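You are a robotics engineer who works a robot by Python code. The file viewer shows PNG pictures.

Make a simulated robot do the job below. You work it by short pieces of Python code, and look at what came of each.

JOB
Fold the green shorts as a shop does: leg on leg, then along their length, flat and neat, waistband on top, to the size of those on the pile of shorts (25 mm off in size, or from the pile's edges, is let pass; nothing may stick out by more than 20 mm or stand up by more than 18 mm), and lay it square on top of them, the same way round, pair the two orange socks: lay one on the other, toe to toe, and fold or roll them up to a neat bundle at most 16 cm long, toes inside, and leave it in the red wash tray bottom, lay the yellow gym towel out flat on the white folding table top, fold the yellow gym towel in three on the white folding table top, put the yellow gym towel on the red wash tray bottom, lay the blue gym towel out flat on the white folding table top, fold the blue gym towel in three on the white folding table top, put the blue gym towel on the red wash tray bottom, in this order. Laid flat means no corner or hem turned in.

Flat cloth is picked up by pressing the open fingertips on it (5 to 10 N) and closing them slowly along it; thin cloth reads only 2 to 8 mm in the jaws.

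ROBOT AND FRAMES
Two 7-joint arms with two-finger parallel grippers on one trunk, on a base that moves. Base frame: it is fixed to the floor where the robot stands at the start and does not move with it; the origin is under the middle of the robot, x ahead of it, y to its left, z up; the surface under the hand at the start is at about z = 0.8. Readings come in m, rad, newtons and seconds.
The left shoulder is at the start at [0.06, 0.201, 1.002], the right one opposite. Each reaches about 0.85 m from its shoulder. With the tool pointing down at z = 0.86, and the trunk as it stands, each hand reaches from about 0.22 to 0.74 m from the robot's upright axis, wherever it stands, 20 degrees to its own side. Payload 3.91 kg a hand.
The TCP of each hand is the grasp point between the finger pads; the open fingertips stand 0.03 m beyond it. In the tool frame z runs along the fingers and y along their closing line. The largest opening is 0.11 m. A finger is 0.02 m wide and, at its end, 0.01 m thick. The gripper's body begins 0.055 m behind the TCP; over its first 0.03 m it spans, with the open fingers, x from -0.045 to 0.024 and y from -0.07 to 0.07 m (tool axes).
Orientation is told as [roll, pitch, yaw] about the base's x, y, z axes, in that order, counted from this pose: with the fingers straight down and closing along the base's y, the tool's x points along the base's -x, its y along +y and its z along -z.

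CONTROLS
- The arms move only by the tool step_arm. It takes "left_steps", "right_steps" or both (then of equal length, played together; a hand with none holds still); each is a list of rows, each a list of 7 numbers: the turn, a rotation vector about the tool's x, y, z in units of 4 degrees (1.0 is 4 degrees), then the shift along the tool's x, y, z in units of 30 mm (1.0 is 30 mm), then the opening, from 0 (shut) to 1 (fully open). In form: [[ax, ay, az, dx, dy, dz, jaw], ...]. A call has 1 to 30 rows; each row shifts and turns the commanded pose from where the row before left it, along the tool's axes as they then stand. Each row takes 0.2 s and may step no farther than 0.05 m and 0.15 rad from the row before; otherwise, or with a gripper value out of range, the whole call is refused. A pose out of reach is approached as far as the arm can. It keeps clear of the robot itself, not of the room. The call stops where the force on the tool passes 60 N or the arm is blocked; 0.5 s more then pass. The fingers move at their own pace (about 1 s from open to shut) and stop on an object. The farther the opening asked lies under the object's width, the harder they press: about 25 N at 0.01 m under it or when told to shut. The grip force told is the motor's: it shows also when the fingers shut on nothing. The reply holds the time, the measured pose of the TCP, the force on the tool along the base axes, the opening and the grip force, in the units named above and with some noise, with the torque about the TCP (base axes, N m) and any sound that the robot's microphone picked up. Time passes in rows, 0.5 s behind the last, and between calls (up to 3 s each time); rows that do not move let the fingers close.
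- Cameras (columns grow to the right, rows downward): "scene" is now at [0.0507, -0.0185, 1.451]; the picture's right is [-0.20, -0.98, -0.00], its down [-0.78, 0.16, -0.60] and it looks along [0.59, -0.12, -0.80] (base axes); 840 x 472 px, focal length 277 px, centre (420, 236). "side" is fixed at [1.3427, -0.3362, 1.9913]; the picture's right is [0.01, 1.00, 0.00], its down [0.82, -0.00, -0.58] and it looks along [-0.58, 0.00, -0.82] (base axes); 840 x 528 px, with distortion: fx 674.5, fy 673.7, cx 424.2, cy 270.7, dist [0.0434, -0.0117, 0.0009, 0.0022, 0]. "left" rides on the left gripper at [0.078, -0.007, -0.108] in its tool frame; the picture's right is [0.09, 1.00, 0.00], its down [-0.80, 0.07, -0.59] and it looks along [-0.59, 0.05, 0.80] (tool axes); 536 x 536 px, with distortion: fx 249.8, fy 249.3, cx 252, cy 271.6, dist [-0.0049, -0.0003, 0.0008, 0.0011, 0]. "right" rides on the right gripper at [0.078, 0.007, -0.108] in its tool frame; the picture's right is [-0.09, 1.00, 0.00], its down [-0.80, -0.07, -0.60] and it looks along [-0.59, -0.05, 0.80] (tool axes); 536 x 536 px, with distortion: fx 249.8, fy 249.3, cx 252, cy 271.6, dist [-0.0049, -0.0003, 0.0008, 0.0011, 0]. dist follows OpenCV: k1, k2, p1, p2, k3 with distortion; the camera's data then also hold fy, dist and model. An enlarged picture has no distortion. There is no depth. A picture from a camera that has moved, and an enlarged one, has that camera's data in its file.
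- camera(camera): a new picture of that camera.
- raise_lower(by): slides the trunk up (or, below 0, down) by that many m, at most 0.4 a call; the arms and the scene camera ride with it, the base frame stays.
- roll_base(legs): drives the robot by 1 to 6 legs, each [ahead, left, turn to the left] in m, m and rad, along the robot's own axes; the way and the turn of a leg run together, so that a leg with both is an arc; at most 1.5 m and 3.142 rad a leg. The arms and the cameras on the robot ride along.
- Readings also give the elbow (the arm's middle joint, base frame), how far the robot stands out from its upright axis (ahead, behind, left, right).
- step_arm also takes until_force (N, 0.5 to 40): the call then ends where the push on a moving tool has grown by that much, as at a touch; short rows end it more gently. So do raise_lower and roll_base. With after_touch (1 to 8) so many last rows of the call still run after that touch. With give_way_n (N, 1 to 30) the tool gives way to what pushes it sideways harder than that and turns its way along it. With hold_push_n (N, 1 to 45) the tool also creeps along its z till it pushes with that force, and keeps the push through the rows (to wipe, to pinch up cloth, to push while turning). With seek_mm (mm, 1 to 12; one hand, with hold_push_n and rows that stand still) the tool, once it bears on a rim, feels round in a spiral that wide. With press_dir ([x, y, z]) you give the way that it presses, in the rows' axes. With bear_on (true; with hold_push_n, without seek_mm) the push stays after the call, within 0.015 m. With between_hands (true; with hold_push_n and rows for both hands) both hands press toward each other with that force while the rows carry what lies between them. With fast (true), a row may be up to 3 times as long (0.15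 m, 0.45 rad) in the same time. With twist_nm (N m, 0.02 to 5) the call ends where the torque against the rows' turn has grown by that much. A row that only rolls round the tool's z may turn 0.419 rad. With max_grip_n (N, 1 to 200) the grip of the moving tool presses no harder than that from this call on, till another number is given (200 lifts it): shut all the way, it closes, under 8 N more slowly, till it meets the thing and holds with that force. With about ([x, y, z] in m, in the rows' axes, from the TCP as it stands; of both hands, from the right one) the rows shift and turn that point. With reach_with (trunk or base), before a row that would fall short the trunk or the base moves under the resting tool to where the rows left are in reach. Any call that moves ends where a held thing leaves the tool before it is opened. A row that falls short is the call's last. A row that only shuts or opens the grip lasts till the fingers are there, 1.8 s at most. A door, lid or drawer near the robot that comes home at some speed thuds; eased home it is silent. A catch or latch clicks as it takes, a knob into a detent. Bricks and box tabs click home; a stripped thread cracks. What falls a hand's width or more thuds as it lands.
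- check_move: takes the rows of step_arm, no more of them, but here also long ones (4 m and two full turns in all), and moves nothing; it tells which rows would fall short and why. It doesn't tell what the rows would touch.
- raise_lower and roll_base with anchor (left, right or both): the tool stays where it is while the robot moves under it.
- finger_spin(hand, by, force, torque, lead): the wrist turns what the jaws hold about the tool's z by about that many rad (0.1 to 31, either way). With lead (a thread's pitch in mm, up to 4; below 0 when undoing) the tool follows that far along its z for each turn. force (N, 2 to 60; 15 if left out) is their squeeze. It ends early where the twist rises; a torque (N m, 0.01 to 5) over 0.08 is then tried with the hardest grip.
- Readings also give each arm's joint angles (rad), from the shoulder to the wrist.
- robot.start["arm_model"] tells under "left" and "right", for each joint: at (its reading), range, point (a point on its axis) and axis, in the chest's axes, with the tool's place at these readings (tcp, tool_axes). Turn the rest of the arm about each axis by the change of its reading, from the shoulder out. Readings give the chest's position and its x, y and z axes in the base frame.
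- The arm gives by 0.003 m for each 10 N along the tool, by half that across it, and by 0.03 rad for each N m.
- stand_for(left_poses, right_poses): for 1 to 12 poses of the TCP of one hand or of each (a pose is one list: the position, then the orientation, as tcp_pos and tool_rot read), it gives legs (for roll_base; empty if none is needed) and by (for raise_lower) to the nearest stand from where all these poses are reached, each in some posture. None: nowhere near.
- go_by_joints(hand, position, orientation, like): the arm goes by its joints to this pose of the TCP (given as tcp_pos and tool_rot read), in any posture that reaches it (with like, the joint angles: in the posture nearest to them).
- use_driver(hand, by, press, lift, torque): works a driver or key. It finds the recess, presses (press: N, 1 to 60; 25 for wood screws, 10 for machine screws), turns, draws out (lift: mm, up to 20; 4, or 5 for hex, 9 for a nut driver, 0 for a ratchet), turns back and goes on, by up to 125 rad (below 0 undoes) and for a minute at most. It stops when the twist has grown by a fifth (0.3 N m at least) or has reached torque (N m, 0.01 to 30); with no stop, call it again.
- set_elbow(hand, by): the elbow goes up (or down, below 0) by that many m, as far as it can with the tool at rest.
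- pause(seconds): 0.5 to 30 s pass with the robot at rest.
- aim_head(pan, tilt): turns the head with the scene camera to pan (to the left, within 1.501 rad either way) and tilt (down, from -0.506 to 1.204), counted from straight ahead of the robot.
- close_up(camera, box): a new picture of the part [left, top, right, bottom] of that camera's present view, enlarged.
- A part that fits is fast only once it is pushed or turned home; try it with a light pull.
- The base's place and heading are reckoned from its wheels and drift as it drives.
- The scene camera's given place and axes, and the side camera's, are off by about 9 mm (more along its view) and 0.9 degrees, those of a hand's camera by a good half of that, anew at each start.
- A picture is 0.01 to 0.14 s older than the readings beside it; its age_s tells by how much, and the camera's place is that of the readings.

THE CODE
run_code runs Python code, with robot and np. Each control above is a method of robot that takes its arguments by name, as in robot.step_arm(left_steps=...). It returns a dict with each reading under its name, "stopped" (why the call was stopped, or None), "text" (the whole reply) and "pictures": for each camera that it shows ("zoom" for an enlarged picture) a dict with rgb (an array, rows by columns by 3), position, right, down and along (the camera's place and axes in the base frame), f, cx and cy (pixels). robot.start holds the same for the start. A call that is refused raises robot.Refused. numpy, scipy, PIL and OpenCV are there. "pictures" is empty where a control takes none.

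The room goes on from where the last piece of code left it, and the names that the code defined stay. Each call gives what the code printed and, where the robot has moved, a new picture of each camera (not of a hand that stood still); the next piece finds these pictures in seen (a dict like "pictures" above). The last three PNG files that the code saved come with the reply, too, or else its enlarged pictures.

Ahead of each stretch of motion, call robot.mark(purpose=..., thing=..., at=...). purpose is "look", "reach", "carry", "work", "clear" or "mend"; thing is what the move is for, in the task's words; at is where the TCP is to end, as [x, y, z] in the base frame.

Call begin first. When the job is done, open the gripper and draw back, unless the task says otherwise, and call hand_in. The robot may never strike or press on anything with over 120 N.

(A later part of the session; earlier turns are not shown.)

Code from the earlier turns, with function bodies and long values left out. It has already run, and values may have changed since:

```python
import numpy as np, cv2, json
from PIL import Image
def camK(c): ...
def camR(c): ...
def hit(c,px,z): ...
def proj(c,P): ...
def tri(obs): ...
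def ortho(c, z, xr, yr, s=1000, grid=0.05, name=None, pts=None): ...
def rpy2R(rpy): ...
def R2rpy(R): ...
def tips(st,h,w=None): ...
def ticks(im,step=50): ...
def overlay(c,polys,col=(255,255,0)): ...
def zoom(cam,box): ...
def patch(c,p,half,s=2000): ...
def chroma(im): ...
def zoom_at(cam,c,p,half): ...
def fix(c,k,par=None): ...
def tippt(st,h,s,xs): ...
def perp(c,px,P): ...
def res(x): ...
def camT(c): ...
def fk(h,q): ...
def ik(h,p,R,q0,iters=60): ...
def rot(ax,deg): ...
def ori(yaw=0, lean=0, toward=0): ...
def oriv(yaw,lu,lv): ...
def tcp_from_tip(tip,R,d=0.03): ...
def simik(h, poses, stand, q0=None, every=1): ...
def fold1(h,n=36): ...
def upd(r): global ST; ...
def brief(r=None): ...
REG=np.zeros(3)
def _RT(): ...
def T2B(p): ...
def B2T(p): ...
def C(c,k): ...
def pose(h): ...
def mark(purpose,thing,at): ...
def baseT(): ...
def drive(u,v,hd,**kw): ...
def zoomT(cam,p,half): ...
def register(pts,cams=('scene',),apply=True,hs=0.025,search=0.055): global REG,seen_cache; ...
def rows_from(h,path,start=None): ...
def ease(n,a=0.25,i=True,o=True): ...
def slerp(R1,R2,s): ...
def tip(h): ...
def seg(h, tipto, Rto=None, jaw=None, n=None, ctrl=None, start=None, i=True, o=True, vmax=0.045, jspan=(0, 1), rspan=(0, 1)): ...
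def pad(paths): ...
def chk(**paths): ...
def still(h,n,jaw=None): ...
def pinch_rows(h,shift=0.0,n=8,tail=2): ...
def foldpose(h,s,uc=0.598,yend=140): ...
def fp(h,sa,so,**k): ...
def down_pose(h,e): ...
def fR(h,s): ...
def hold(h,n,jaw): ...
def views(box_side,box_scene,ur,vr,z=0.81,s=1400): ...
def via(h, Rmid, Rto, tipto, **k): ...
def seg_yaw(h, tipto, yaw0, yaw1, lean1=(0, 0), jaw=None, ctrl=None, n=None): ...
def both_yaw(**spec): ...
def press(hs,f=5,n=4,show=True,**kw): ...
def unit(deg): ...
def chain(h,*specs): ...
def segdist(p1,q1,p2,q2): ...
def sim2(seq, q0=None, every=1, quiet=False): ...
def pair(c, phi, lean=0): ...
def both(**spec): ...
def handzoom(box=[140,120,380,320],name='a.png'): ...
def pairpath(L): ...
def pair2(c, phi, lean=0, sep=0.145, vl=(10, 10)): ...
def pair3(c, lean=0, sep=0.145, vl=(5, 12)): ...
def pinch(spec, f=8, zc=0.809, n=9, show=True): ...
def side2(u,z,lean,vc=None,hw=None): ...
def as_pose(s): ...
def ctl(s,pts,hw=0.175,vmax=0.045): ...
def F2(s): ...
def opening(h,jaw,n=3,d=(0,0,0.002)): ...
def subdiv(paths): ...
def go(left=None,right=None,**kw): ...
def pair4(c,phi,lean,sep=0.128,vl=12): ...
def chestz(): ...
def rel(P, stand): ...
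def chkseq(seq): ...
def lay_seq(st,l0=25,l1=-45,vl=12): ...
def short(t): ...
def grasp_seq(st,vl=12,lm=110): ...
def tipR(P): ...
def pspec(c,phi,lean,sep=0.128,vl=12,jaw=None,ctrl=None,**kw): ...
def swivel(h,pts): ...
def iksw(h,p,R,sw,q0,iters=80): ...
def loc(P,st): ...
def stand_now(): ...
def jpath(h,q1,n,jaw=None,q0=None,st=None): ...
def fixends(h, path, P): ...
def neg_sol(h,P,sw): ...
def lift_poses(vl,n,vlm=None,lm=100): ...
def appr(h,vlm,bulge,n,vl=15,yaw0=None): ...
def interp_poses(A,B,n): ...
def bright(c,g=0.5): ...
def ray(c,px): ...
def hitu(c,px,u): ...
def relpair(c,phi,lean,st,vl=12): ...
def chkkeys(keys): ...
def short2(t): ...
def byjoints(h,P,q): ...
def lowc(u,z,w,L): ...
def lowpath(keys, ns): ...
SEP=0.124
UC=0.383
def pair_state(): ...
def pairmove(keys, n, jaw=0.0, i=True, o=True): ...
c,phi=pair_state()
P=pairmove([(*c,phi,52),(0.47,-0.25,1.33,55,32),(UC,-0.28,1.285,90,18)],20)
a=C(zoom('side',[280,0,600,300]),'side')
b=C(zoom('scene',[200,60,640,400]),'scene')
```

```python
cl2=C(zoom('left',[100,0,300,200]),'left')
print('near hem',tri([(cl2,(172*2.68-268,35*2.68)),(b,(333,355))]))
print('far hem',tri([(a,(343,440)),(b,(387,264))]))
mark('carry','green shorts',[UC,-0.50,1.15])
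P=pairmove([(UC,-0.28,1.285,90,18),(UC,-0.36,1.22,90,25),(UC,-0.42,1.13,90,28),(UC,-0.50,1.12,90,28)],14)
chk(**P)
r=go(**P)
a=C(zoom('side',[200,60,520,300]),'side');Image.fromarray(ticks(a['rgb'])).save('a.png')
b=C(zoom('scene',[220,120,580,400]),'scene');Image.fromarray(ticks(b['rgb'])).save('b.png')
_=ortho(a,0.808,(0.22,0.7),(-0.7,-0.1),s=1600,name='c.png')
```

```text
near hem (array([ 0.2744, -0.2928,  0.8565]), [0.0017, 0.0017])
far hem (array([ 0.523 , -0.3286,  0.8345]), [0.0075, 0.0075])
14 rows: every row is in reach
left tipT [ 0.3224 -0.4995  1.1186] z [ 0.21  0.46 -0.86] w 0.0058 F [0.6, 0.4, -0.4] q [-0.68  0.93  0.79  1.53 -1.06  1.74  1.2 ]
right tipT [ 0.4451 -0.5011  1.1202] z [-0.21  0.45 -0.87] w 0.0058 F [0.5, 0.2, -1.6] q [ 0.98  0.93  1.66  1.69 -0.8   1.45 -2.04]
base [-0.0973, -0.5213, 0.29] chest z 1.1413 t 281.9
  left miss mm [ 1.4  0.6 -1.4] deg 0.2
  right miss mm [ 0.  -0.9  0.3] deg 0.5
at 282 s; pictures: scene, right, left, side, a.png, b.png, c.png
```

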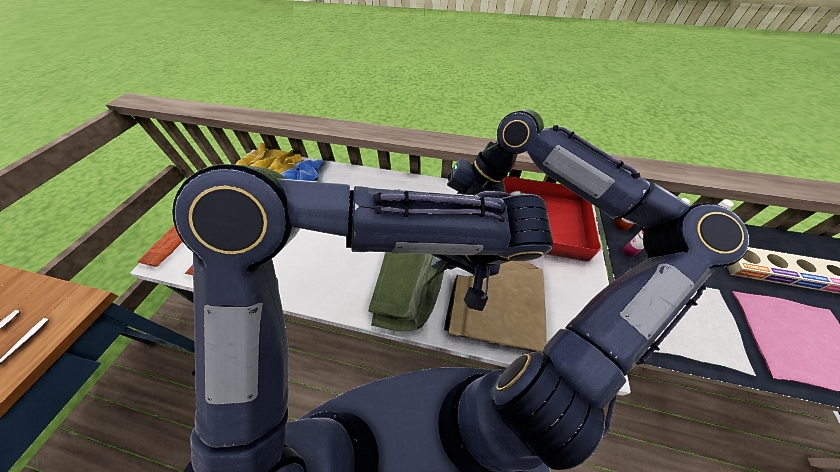

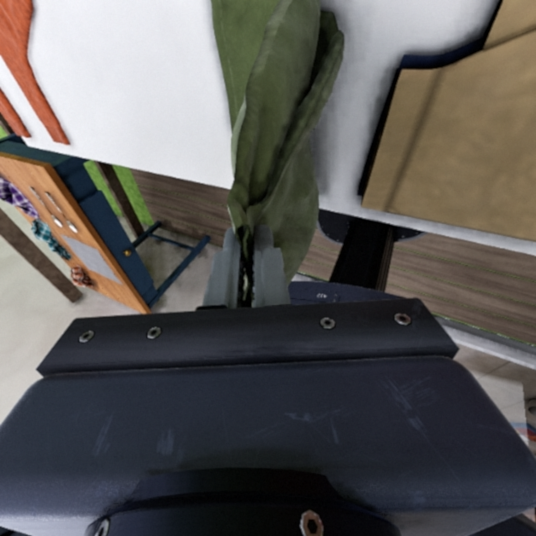

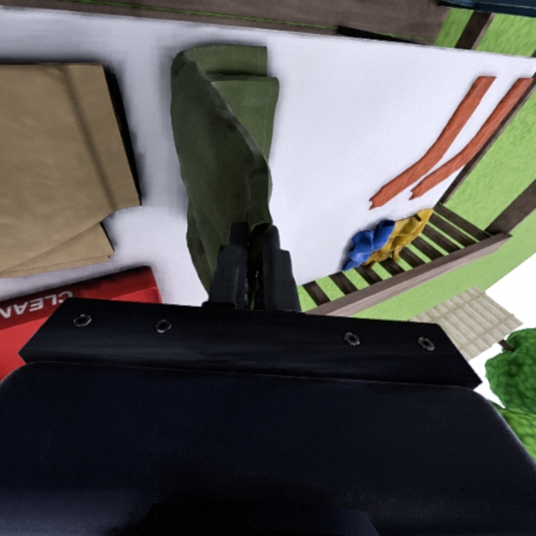

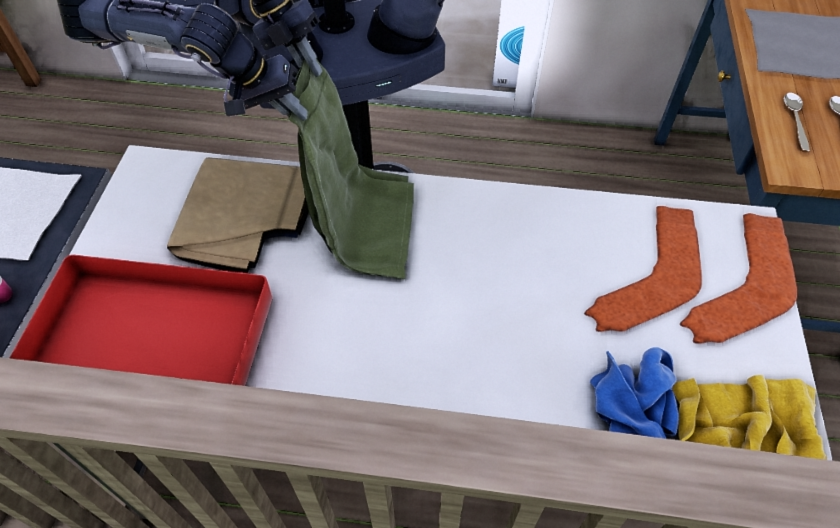

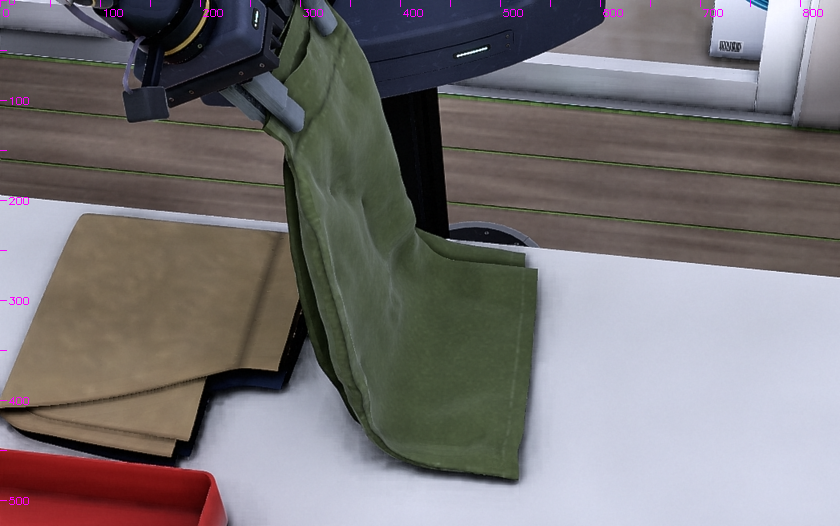

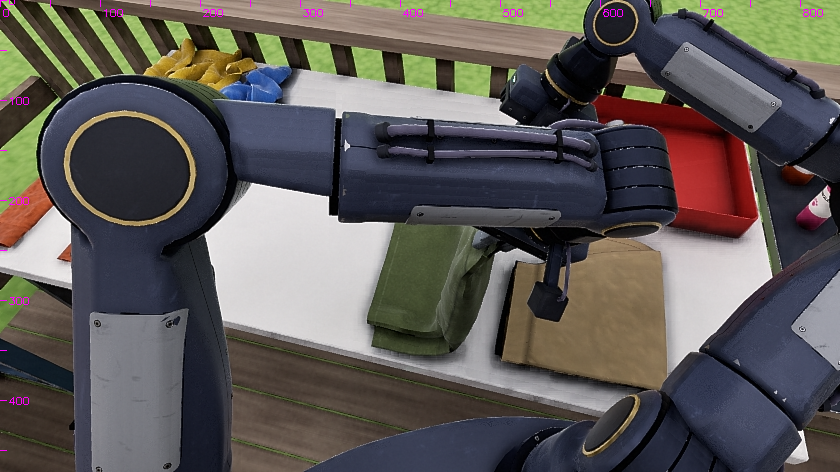

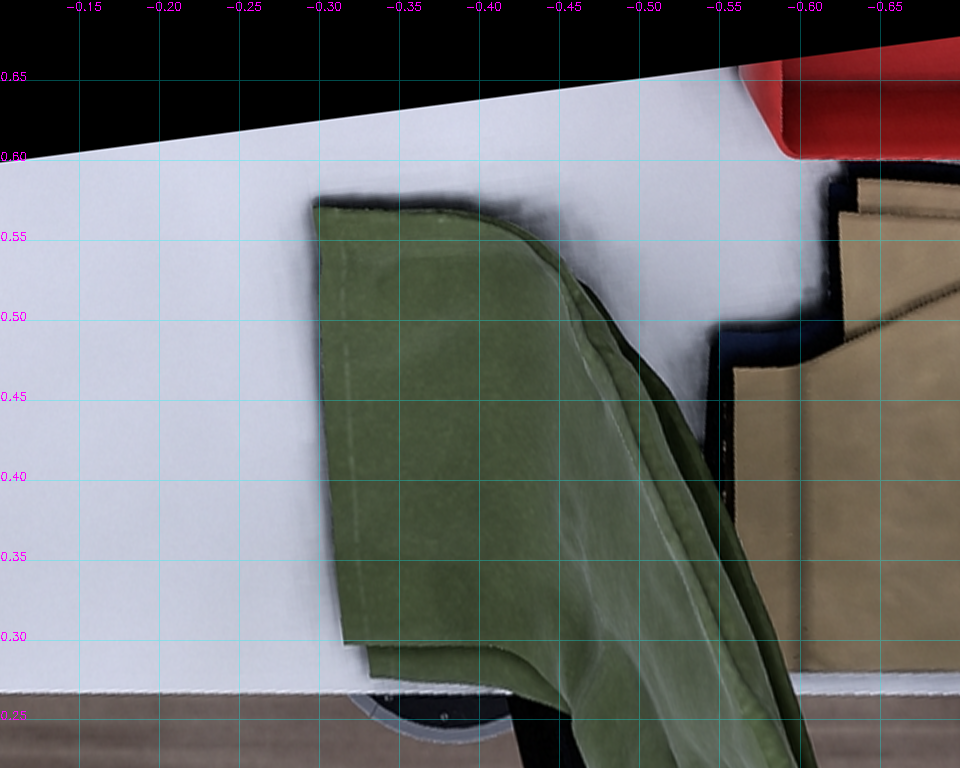

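```python
def pair5(x):
    # (u,v,z,phi,lean,vl,dz,dv): dz, dv = right hand's offset against the left
    A=pair4(x[:3],x[3],x[4],SEP,x[5]);d=np.array([0,x[7],x[6]])/2
    return [(A[0][0]-d,A[0][1]),(A[1][0]+d,A[1][1])]
def pairmove(keys,n,jaw=0.0,i=True,o=True):
    K=[np.array(list(k)+[12,0,0][len(k)-5:],float) for k in keys];L=[]
    for s in ease(n,i=i,o=o):
        Q=list(K)
        while len(Q)>1:Q=[a*(1-s)+b*s for a,b in zip(Q[:-1],Q[1:])]
        L.append(pair5(Q[0]))
    return {h:[(*x[k],jaw) for x in L] for k,h in enumerate(('left','right'))}
mark('carry','green shorts',[UC+0.012,-0.78,1.16])
P=pairmove([(UC,-0.50,1.12,90,28),(UC+0.012,-0.545,1.13,90,28,12,0.007,-0.003)],4)
chk(**P)
r=go(**P)
if not r['stopped']:
    u0,v0,h0=baseT();r=drive(u0,v0-0.235,h0);brief(r);print(baseT())
a=C(zoom('side',[100,60,420,300]),'side');Image.fromarray(ticks(a['rgb'])).save('a.png')
b=C(zoom('scene',[220,120,580,400]),'scene');Image.fromarray(ticks(b['rgb'])).save('b.png')
_=ortho(a,0.83,(0.22,0.7),(-0.9,-0.4),s=1800,name='c.png')
```

```text
4 rows: every row is in reach
left tipT [ 0.3331 -0.5441  1.1264] z [ 0.2   0.47 -0.86] w 0.0058 F [0.4, 0.0, -0.5] q [-0.83  1.    0.7   1.34 -1.02  1.78  1.16]
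right tipT [ 0.4573 -0.5466  1.1335] z [-0.21  0.46 -0.86] w 0.0058 F [-0.1, 0.0, -1.3] q [ 1.09  0.93  1.74  1.64 -0.77  1.56 -2.13]
base [-0.0973, -0.5213, 0.29] chest z 1.1403 t 283.2
  left miss mm [ 0.3 -0.8 -0.2] deg 0.6
  right miss mm [ 0.5 -0.1 -0. ] deg 0.4
left tipT [ 0.3328 -0.7735  1.1266] z [ 0.2   0.47 -0.86] w 0.0058 F [0.6, 0.2, -0.5] q [-0.83  1.    0.7   1.34 -1.02  1.78  1.16]
right tipT [ 0.4568 -0.7764  1.1334] z [-0.21  0.46 -0.86] w 0.0058 F [0.1, 0.3, -1.5] q [ 1.09  0.93  1.74  1.64 -0.77  1.56 -2.13]
base [-0.1324, -0.7476, 0.288] chest z 1.1403 t 285.6
(np.float64(-0.030581641952003264), np.float64(-0.7583570018522359), np.float64(24.31118449976771))
at 286 s; pictures: scene, right, left, side, a.png, b.png, c.png
```

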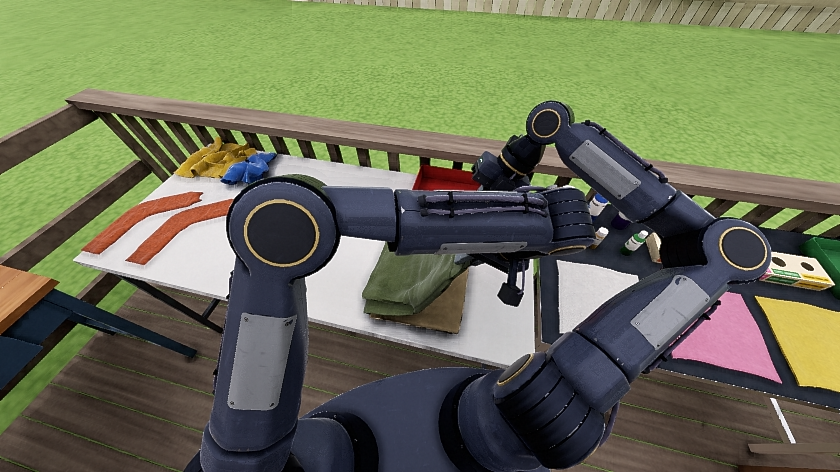

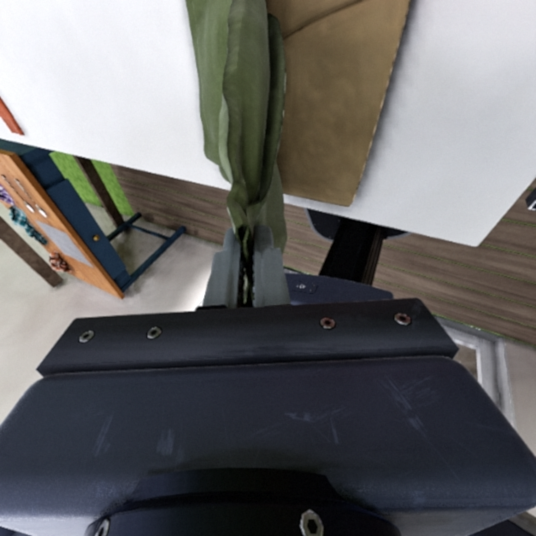

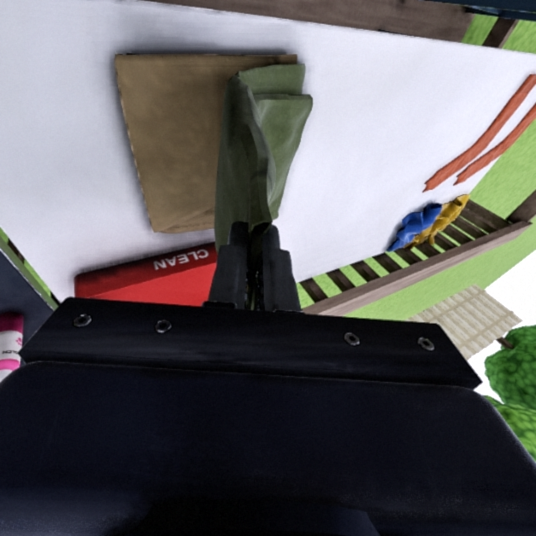

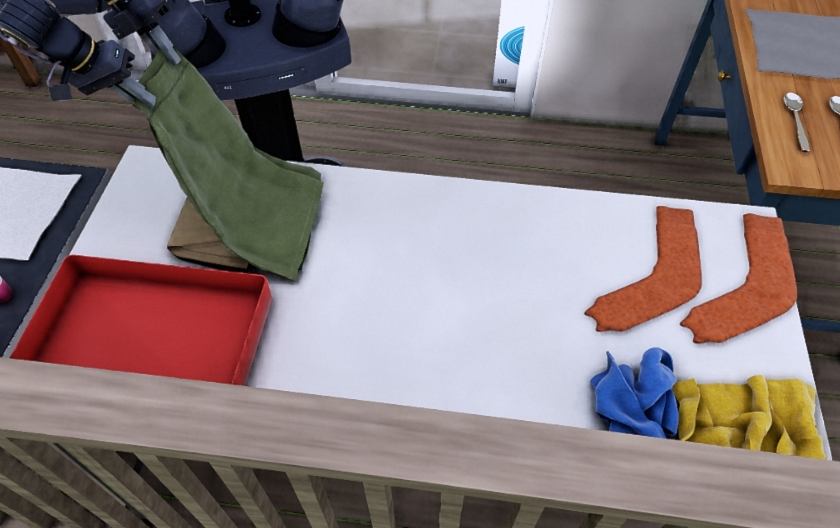

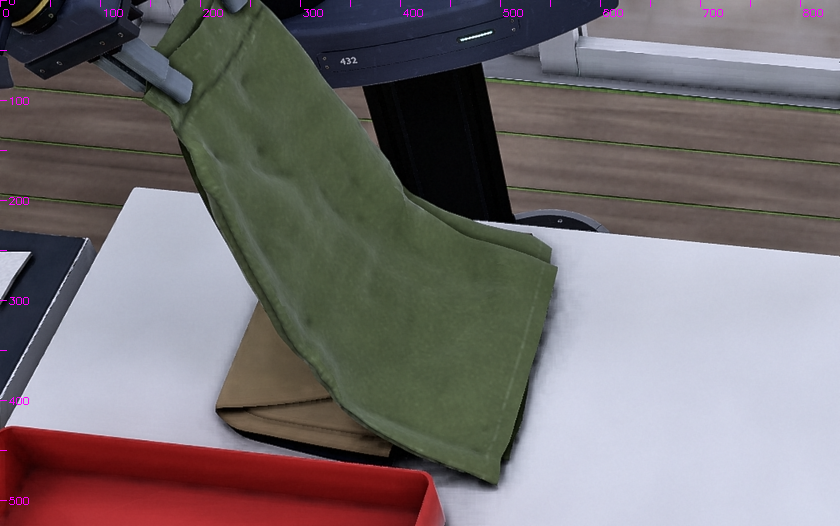

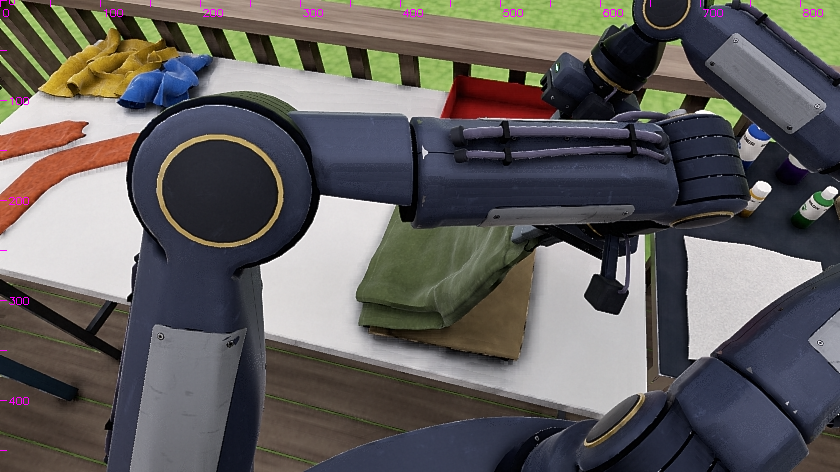

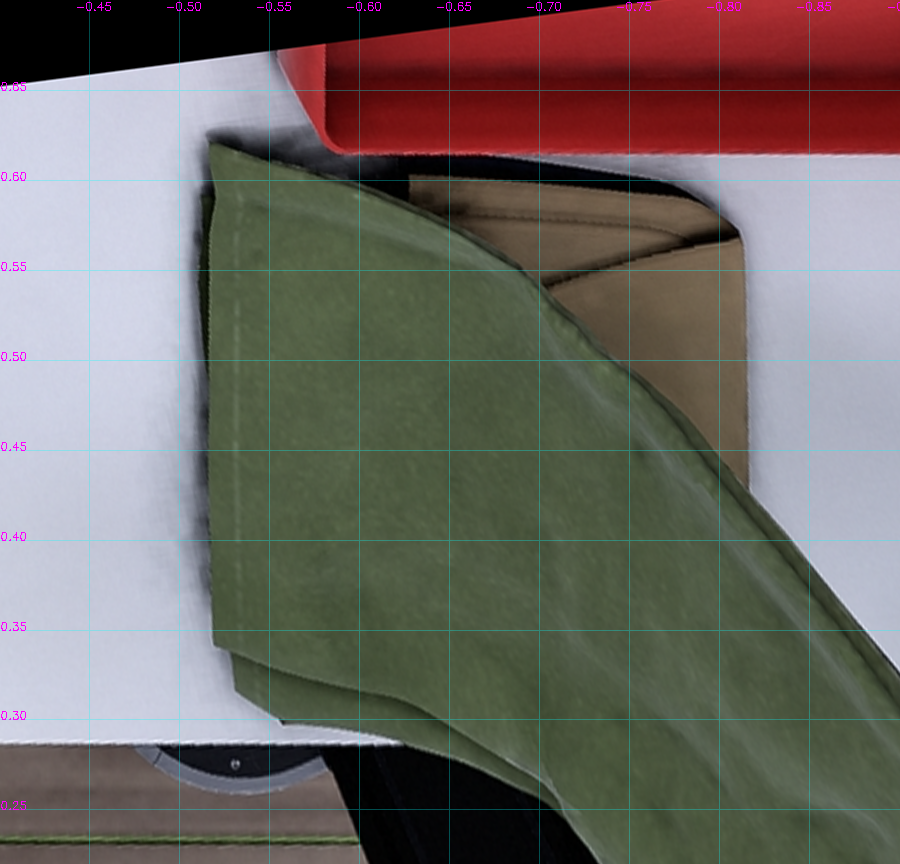

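```python
c,phi=pair_state();print(c,phi)
K0=(*c,90,28,12,0.007,-0.003);K1=(UC+0.004,-0.845,1.158,90,20,12,0.005,-0.002)
P=pairmove([K0,K1],7)
P2=pairmove([K1,(UC,-0.835,1.09,90,5),(UC,-0.82,1.07,90,0),(UC,-0.68,0.96,90,-25),(UC,-0.58,0.85,90,-40)],20)
chk(**{h:P[h]+P2[h] for h in P})
```

```text
[ 0.3948 -0.7749  1.13  ] 88.65008775072535
27 rows: every row is in reach
at 287 s; pictures: scene, side
```

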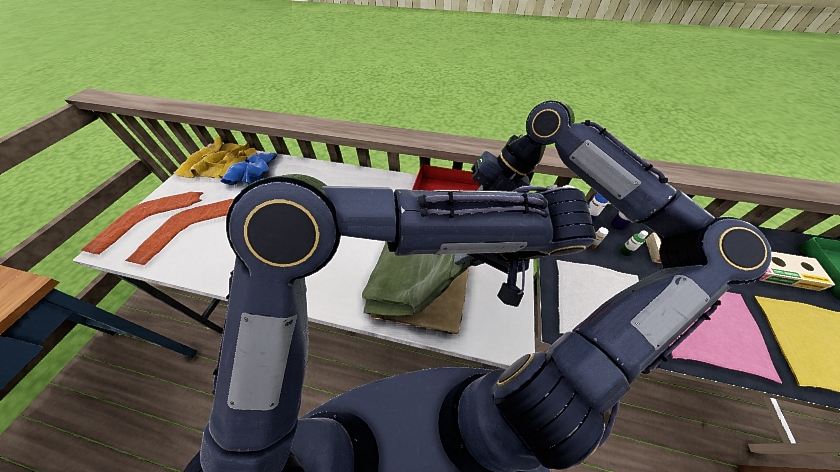

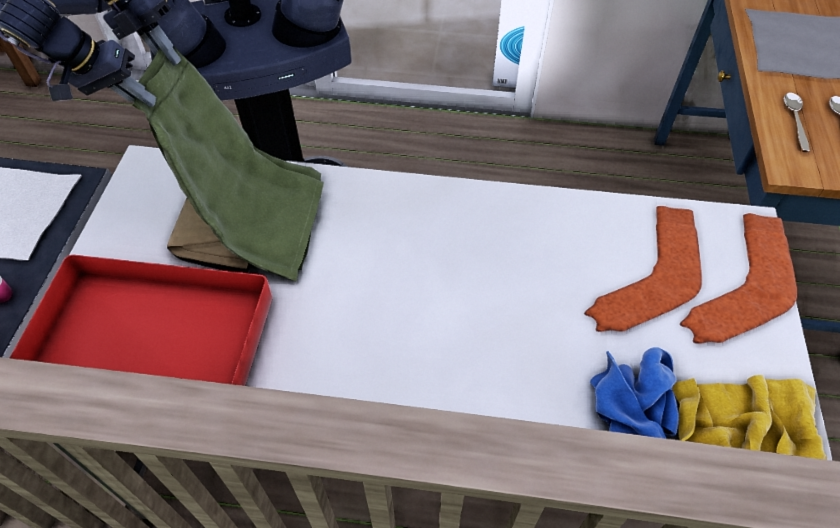

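```python
K1=(UC+0.004,-0.84,1.152,90,20,12,0.005,-0.002)
mark('carry','green shorts',[UC,-0.85,1.18])
r=go(**pairmove([K0,K1],7))
a=C(zoom('side',[100,80,380,300]),'side');Image.fromarray(ticks(a['rgb'])).save('a.png')
cl2=C(zoom('left',[100,0,400,300]),'left');_=ortho(cl2,0.828,(0.22,0.7),(-0.9,-0.4),s=1800,name='b.png')
_=ortho(a,0.83,(0.22,0.7),(-0.9,-0.4),s=1800,name='c.png')
```

```text
left tipT [ 0.3253 -0.8394  1.1493] z [ 0.21  0.33 -0.92] w 0.0058 F [0.5, 0.3, -0.8] q [-0.92  1.03  0.73  1.18 -0.97  1.76  1.17]
right tipT [ 0.4491 -0.8411  1.1542] z [-0.21  0.34 -0.92] w 0.0058 F [0.0, 0.6, -1.0] q [ 1.2   0.83  1.8   1.61 -0.74  1.72 -2.18]
base [-0.1324, -0.7476, 0.288] chest z 1.1403 t 288.6
  left miss mm [ 0.2 -0.4 -0.2] deg 0.3
  right miss mm [ 0.1 -0.2 -0.4] deg 0.2
at 289 s; pictures: scene, right, left, side, a.png, b.png, c.png
```

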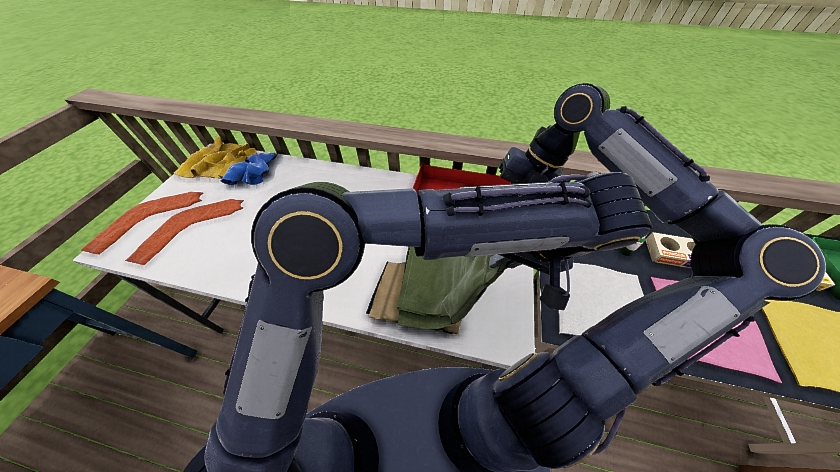

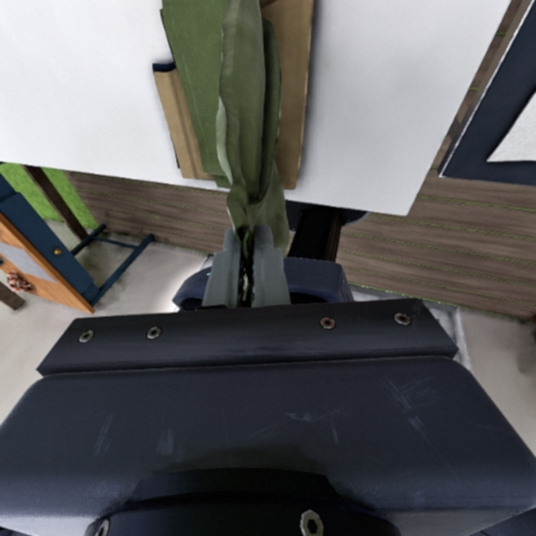

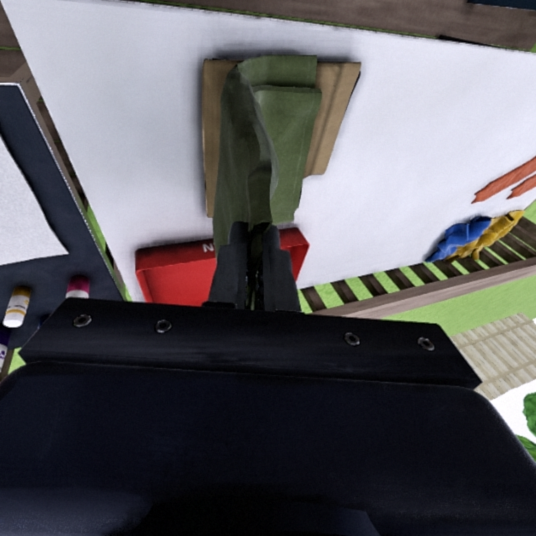

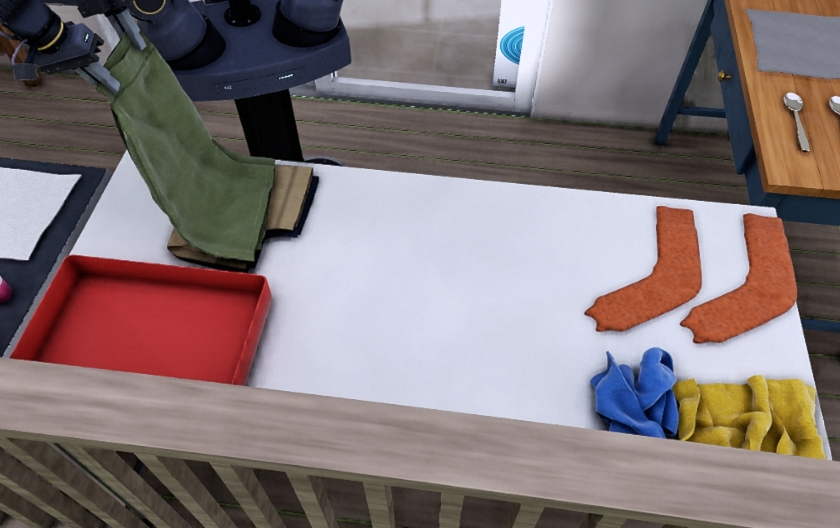

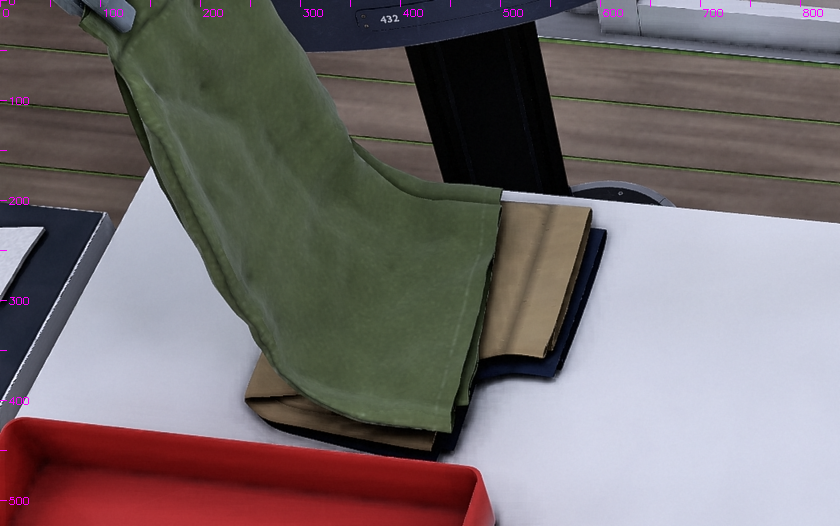

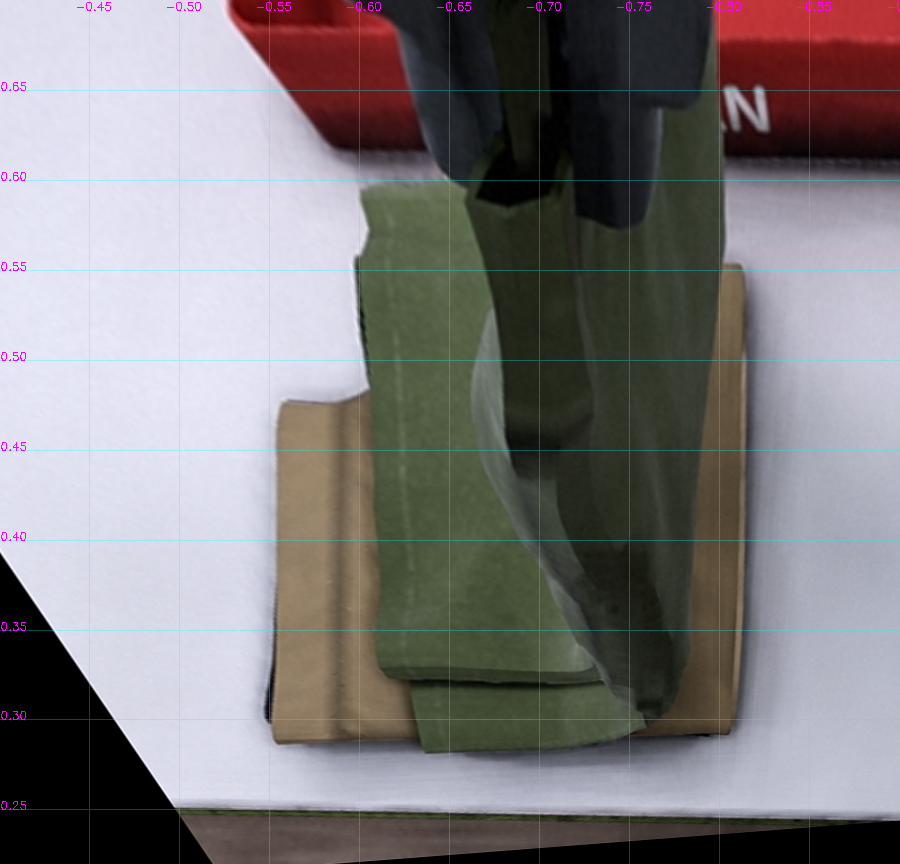

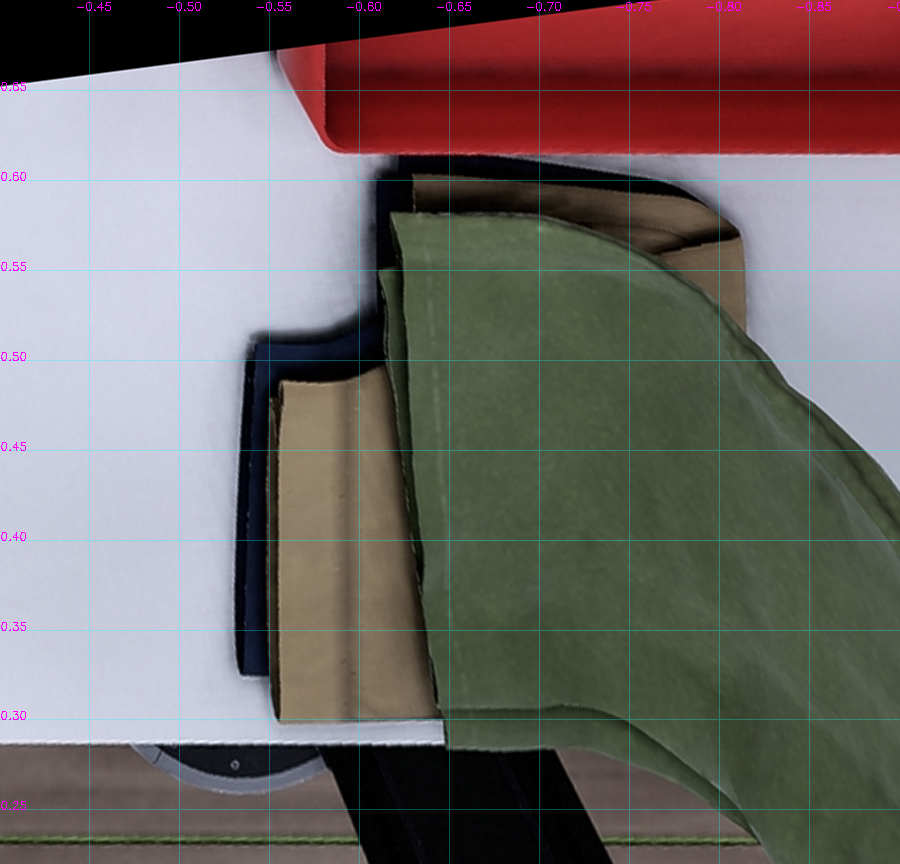

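```python
o=T2B([-0.005,0.0,0]);REG[:2]=o[:2]
c,phi=pair_state();print(c)
K1=(*c,90,20,12,0.005,-0.002);K2=(UC+0.004,-0.828,1.078,90,0,12,0.002,0);K3=(UC,-0.605,0.885,90,-38,12,0,0)
Pa=pairmove([K1,(UC+0.008,-0.85,1.10,90,12,12,0.004,0),K2],5,o=False)
Pb=pairmove([K2,(UC+0.002,-0.775,1.03,90,-15),(UC,-0.68,0.97,90,-30),K3],13,i=False)
P={h:Pa[h]+Pb[h] for h in Pa};chk(**P)
mark('work','green shorts',[UC,-0.585,0.91])
r=go(**P)
a=C(zoom('side',[120,90,380,290]),'side');Image.fromarray(ticks(a['rgb'])).save('a.png')
b=C(zoom('scene',[300,200,540,360]),'scene');Image.fromarray(ticks(b['rgb'])).save('b.png')
_=ortho(a,0.84,(0.22,0.7),(-0.9,-0.4),s=1800,name='c.png')
```

```text
[ 0.3922 -0.8403  1.1518]
18 rows: every row is in reach
left tipT [ 0.3193 -0.6046  0.8846] z [ 0.2  -0.6  -0.77] w 0.0058 F [0.6, -0.4, -0.6] q [ 0.62  1.16  0.86  2.04 -1.1   0.51  0.6 ]
right tipT [ 0.4446 -0.6058  0.884 ] z [-0.2  -0.61 -0.77] w 0.0058 F [0.0, 0.7, -0.2] q [-0.19  1.49  0.51  0.83 -0.96  1.86 -1.84]
base [-0.1324, -0.7476, 0.29] chest z 1.1403 t 294.2
  left miss mm [-1.6  0.3 -0.3] deg 0.4
  right miss mm [-0.5 -0.7 -1. ] deg 0.3
at 294 s; pictures: scene, right, left, side, a.png, b.png, c.png
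```

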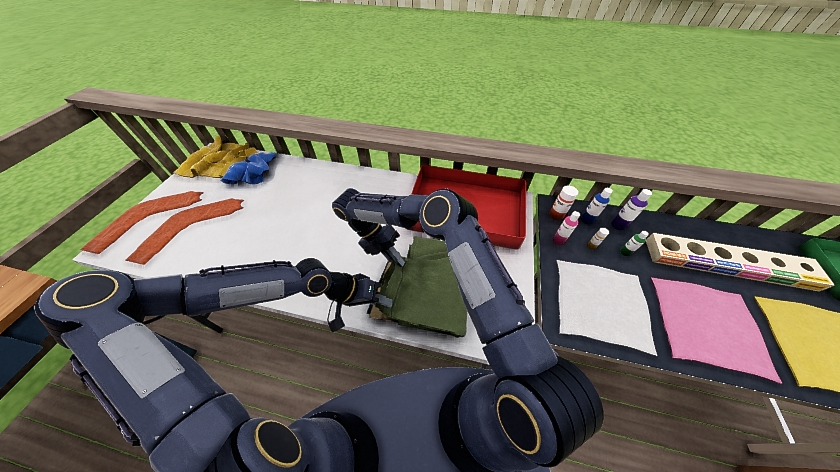

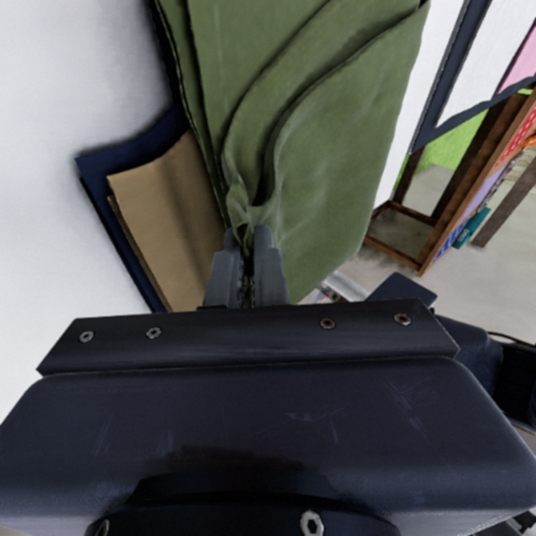

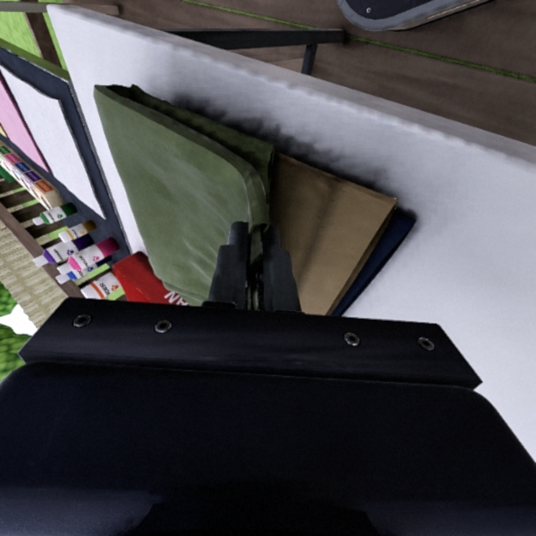

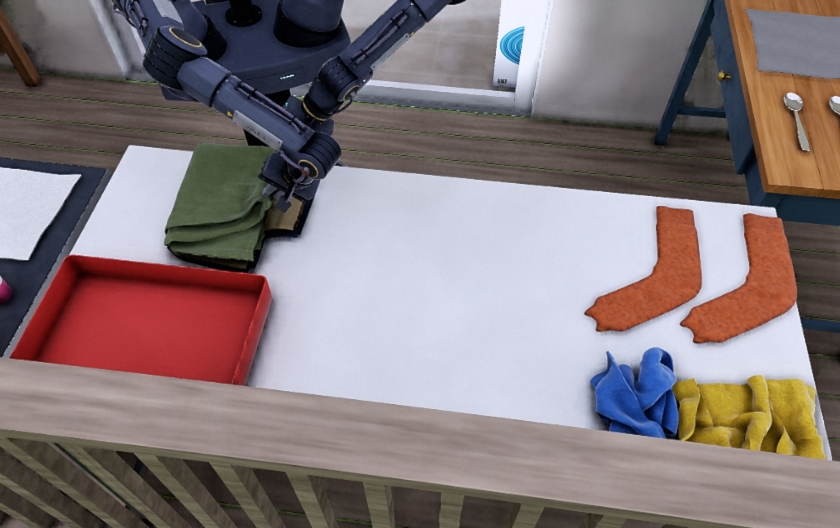

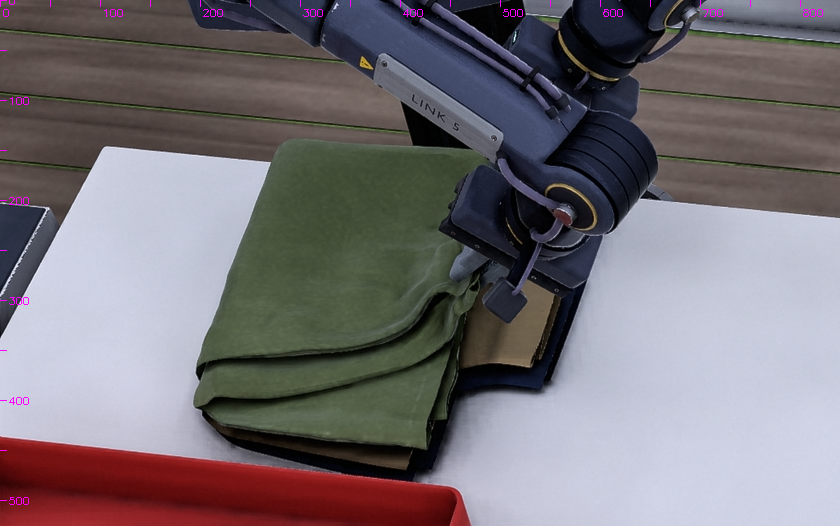

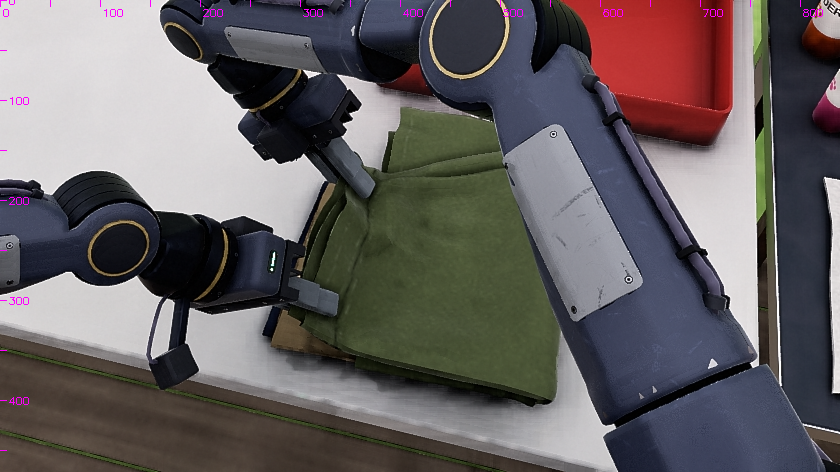

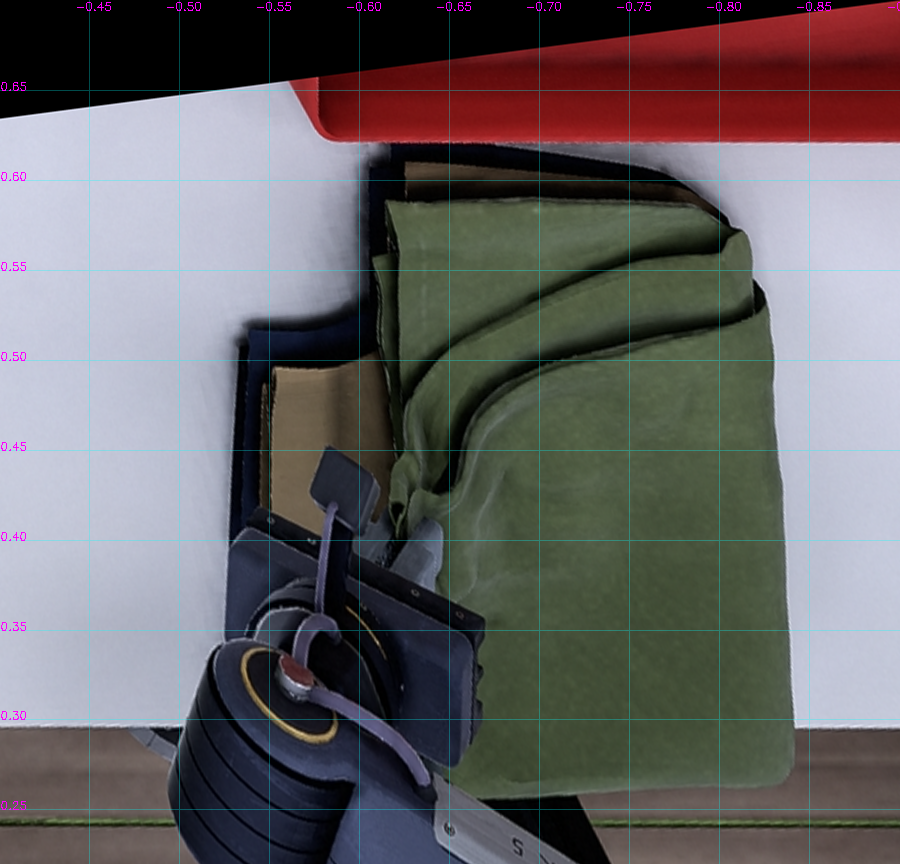

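```python
cl2=C(zoom('left',[70,50,310,290]),'left');Image.fromarray(ticks(bright(cl2,0.6))).save('a.png')
b=C(zoom('scene',[350,260,490,360]),'scene');Image.fromarray(ticks(bright(b,0.7))).save('b.png')
_=ortho(C(zoom('scene',[340,200,520,360]),'scene'),0.84,(0.22,0.7),(-0.9,-0.4),s=1800,name='c.png')
```

```text
at 294 s; pictures: a.png, b.png, c.png
```

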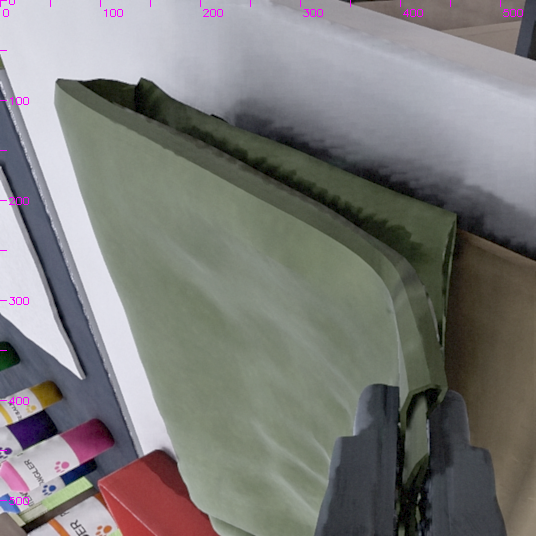

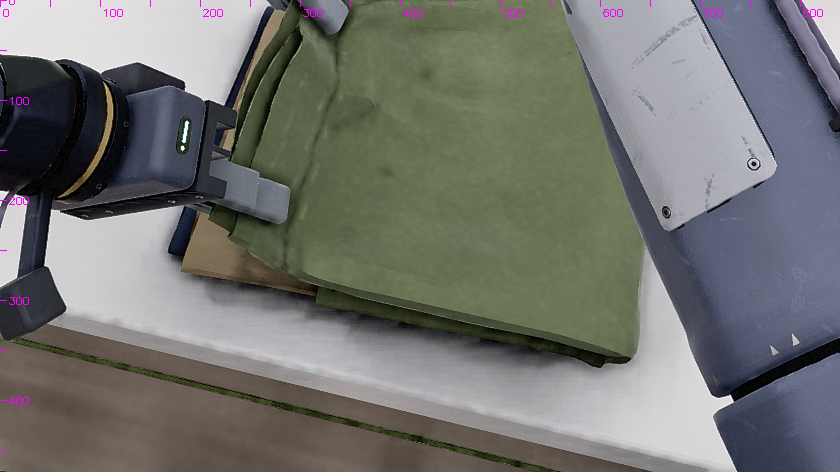

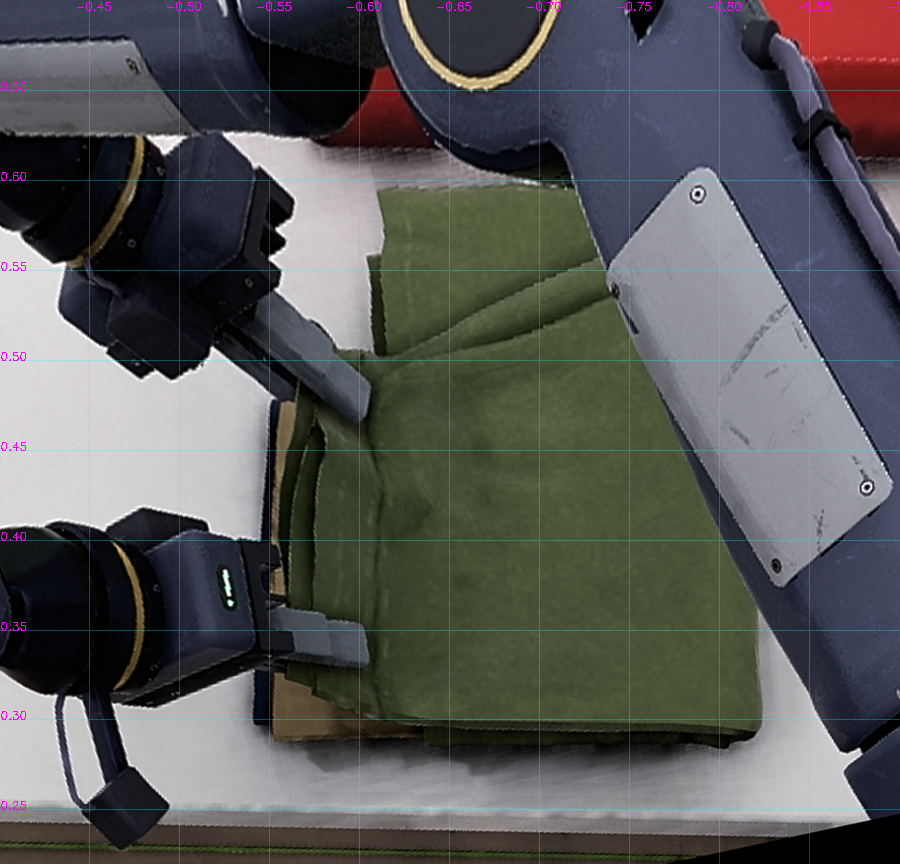

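```python
K4=(UC+0.002,-0.579,0.851,90,-44,12,0,0.003)
Pa=pairmove([K3,(UC,-0.588,0.87,90,-41),K4],5)
Pb=pairmove([K4,K4],3,jaw=0.2)
Pc=pairmove([K4,(UC+0.002,-0.55,0.862,90,-44,12,0,0.003),(UC+0.002,-0.535,0.88,90,-38),(UC,-0.535,0.93,90,-25)],8,jaw=0.2)
chk(**{h:Pa[h]+Pb[h]+Pc[h] for h in Pa})
```

```text
16 rows: right hand would fall short: row 10 (row 10: joint 6 at its end (1 is at the shoulder); short by 0.007 m and 0.0 rad; another posture of the arm reaches the last pose; with reach_with the robot looks for a place from which the rows are in reach)
at 294 s; pictures: scene, side
```

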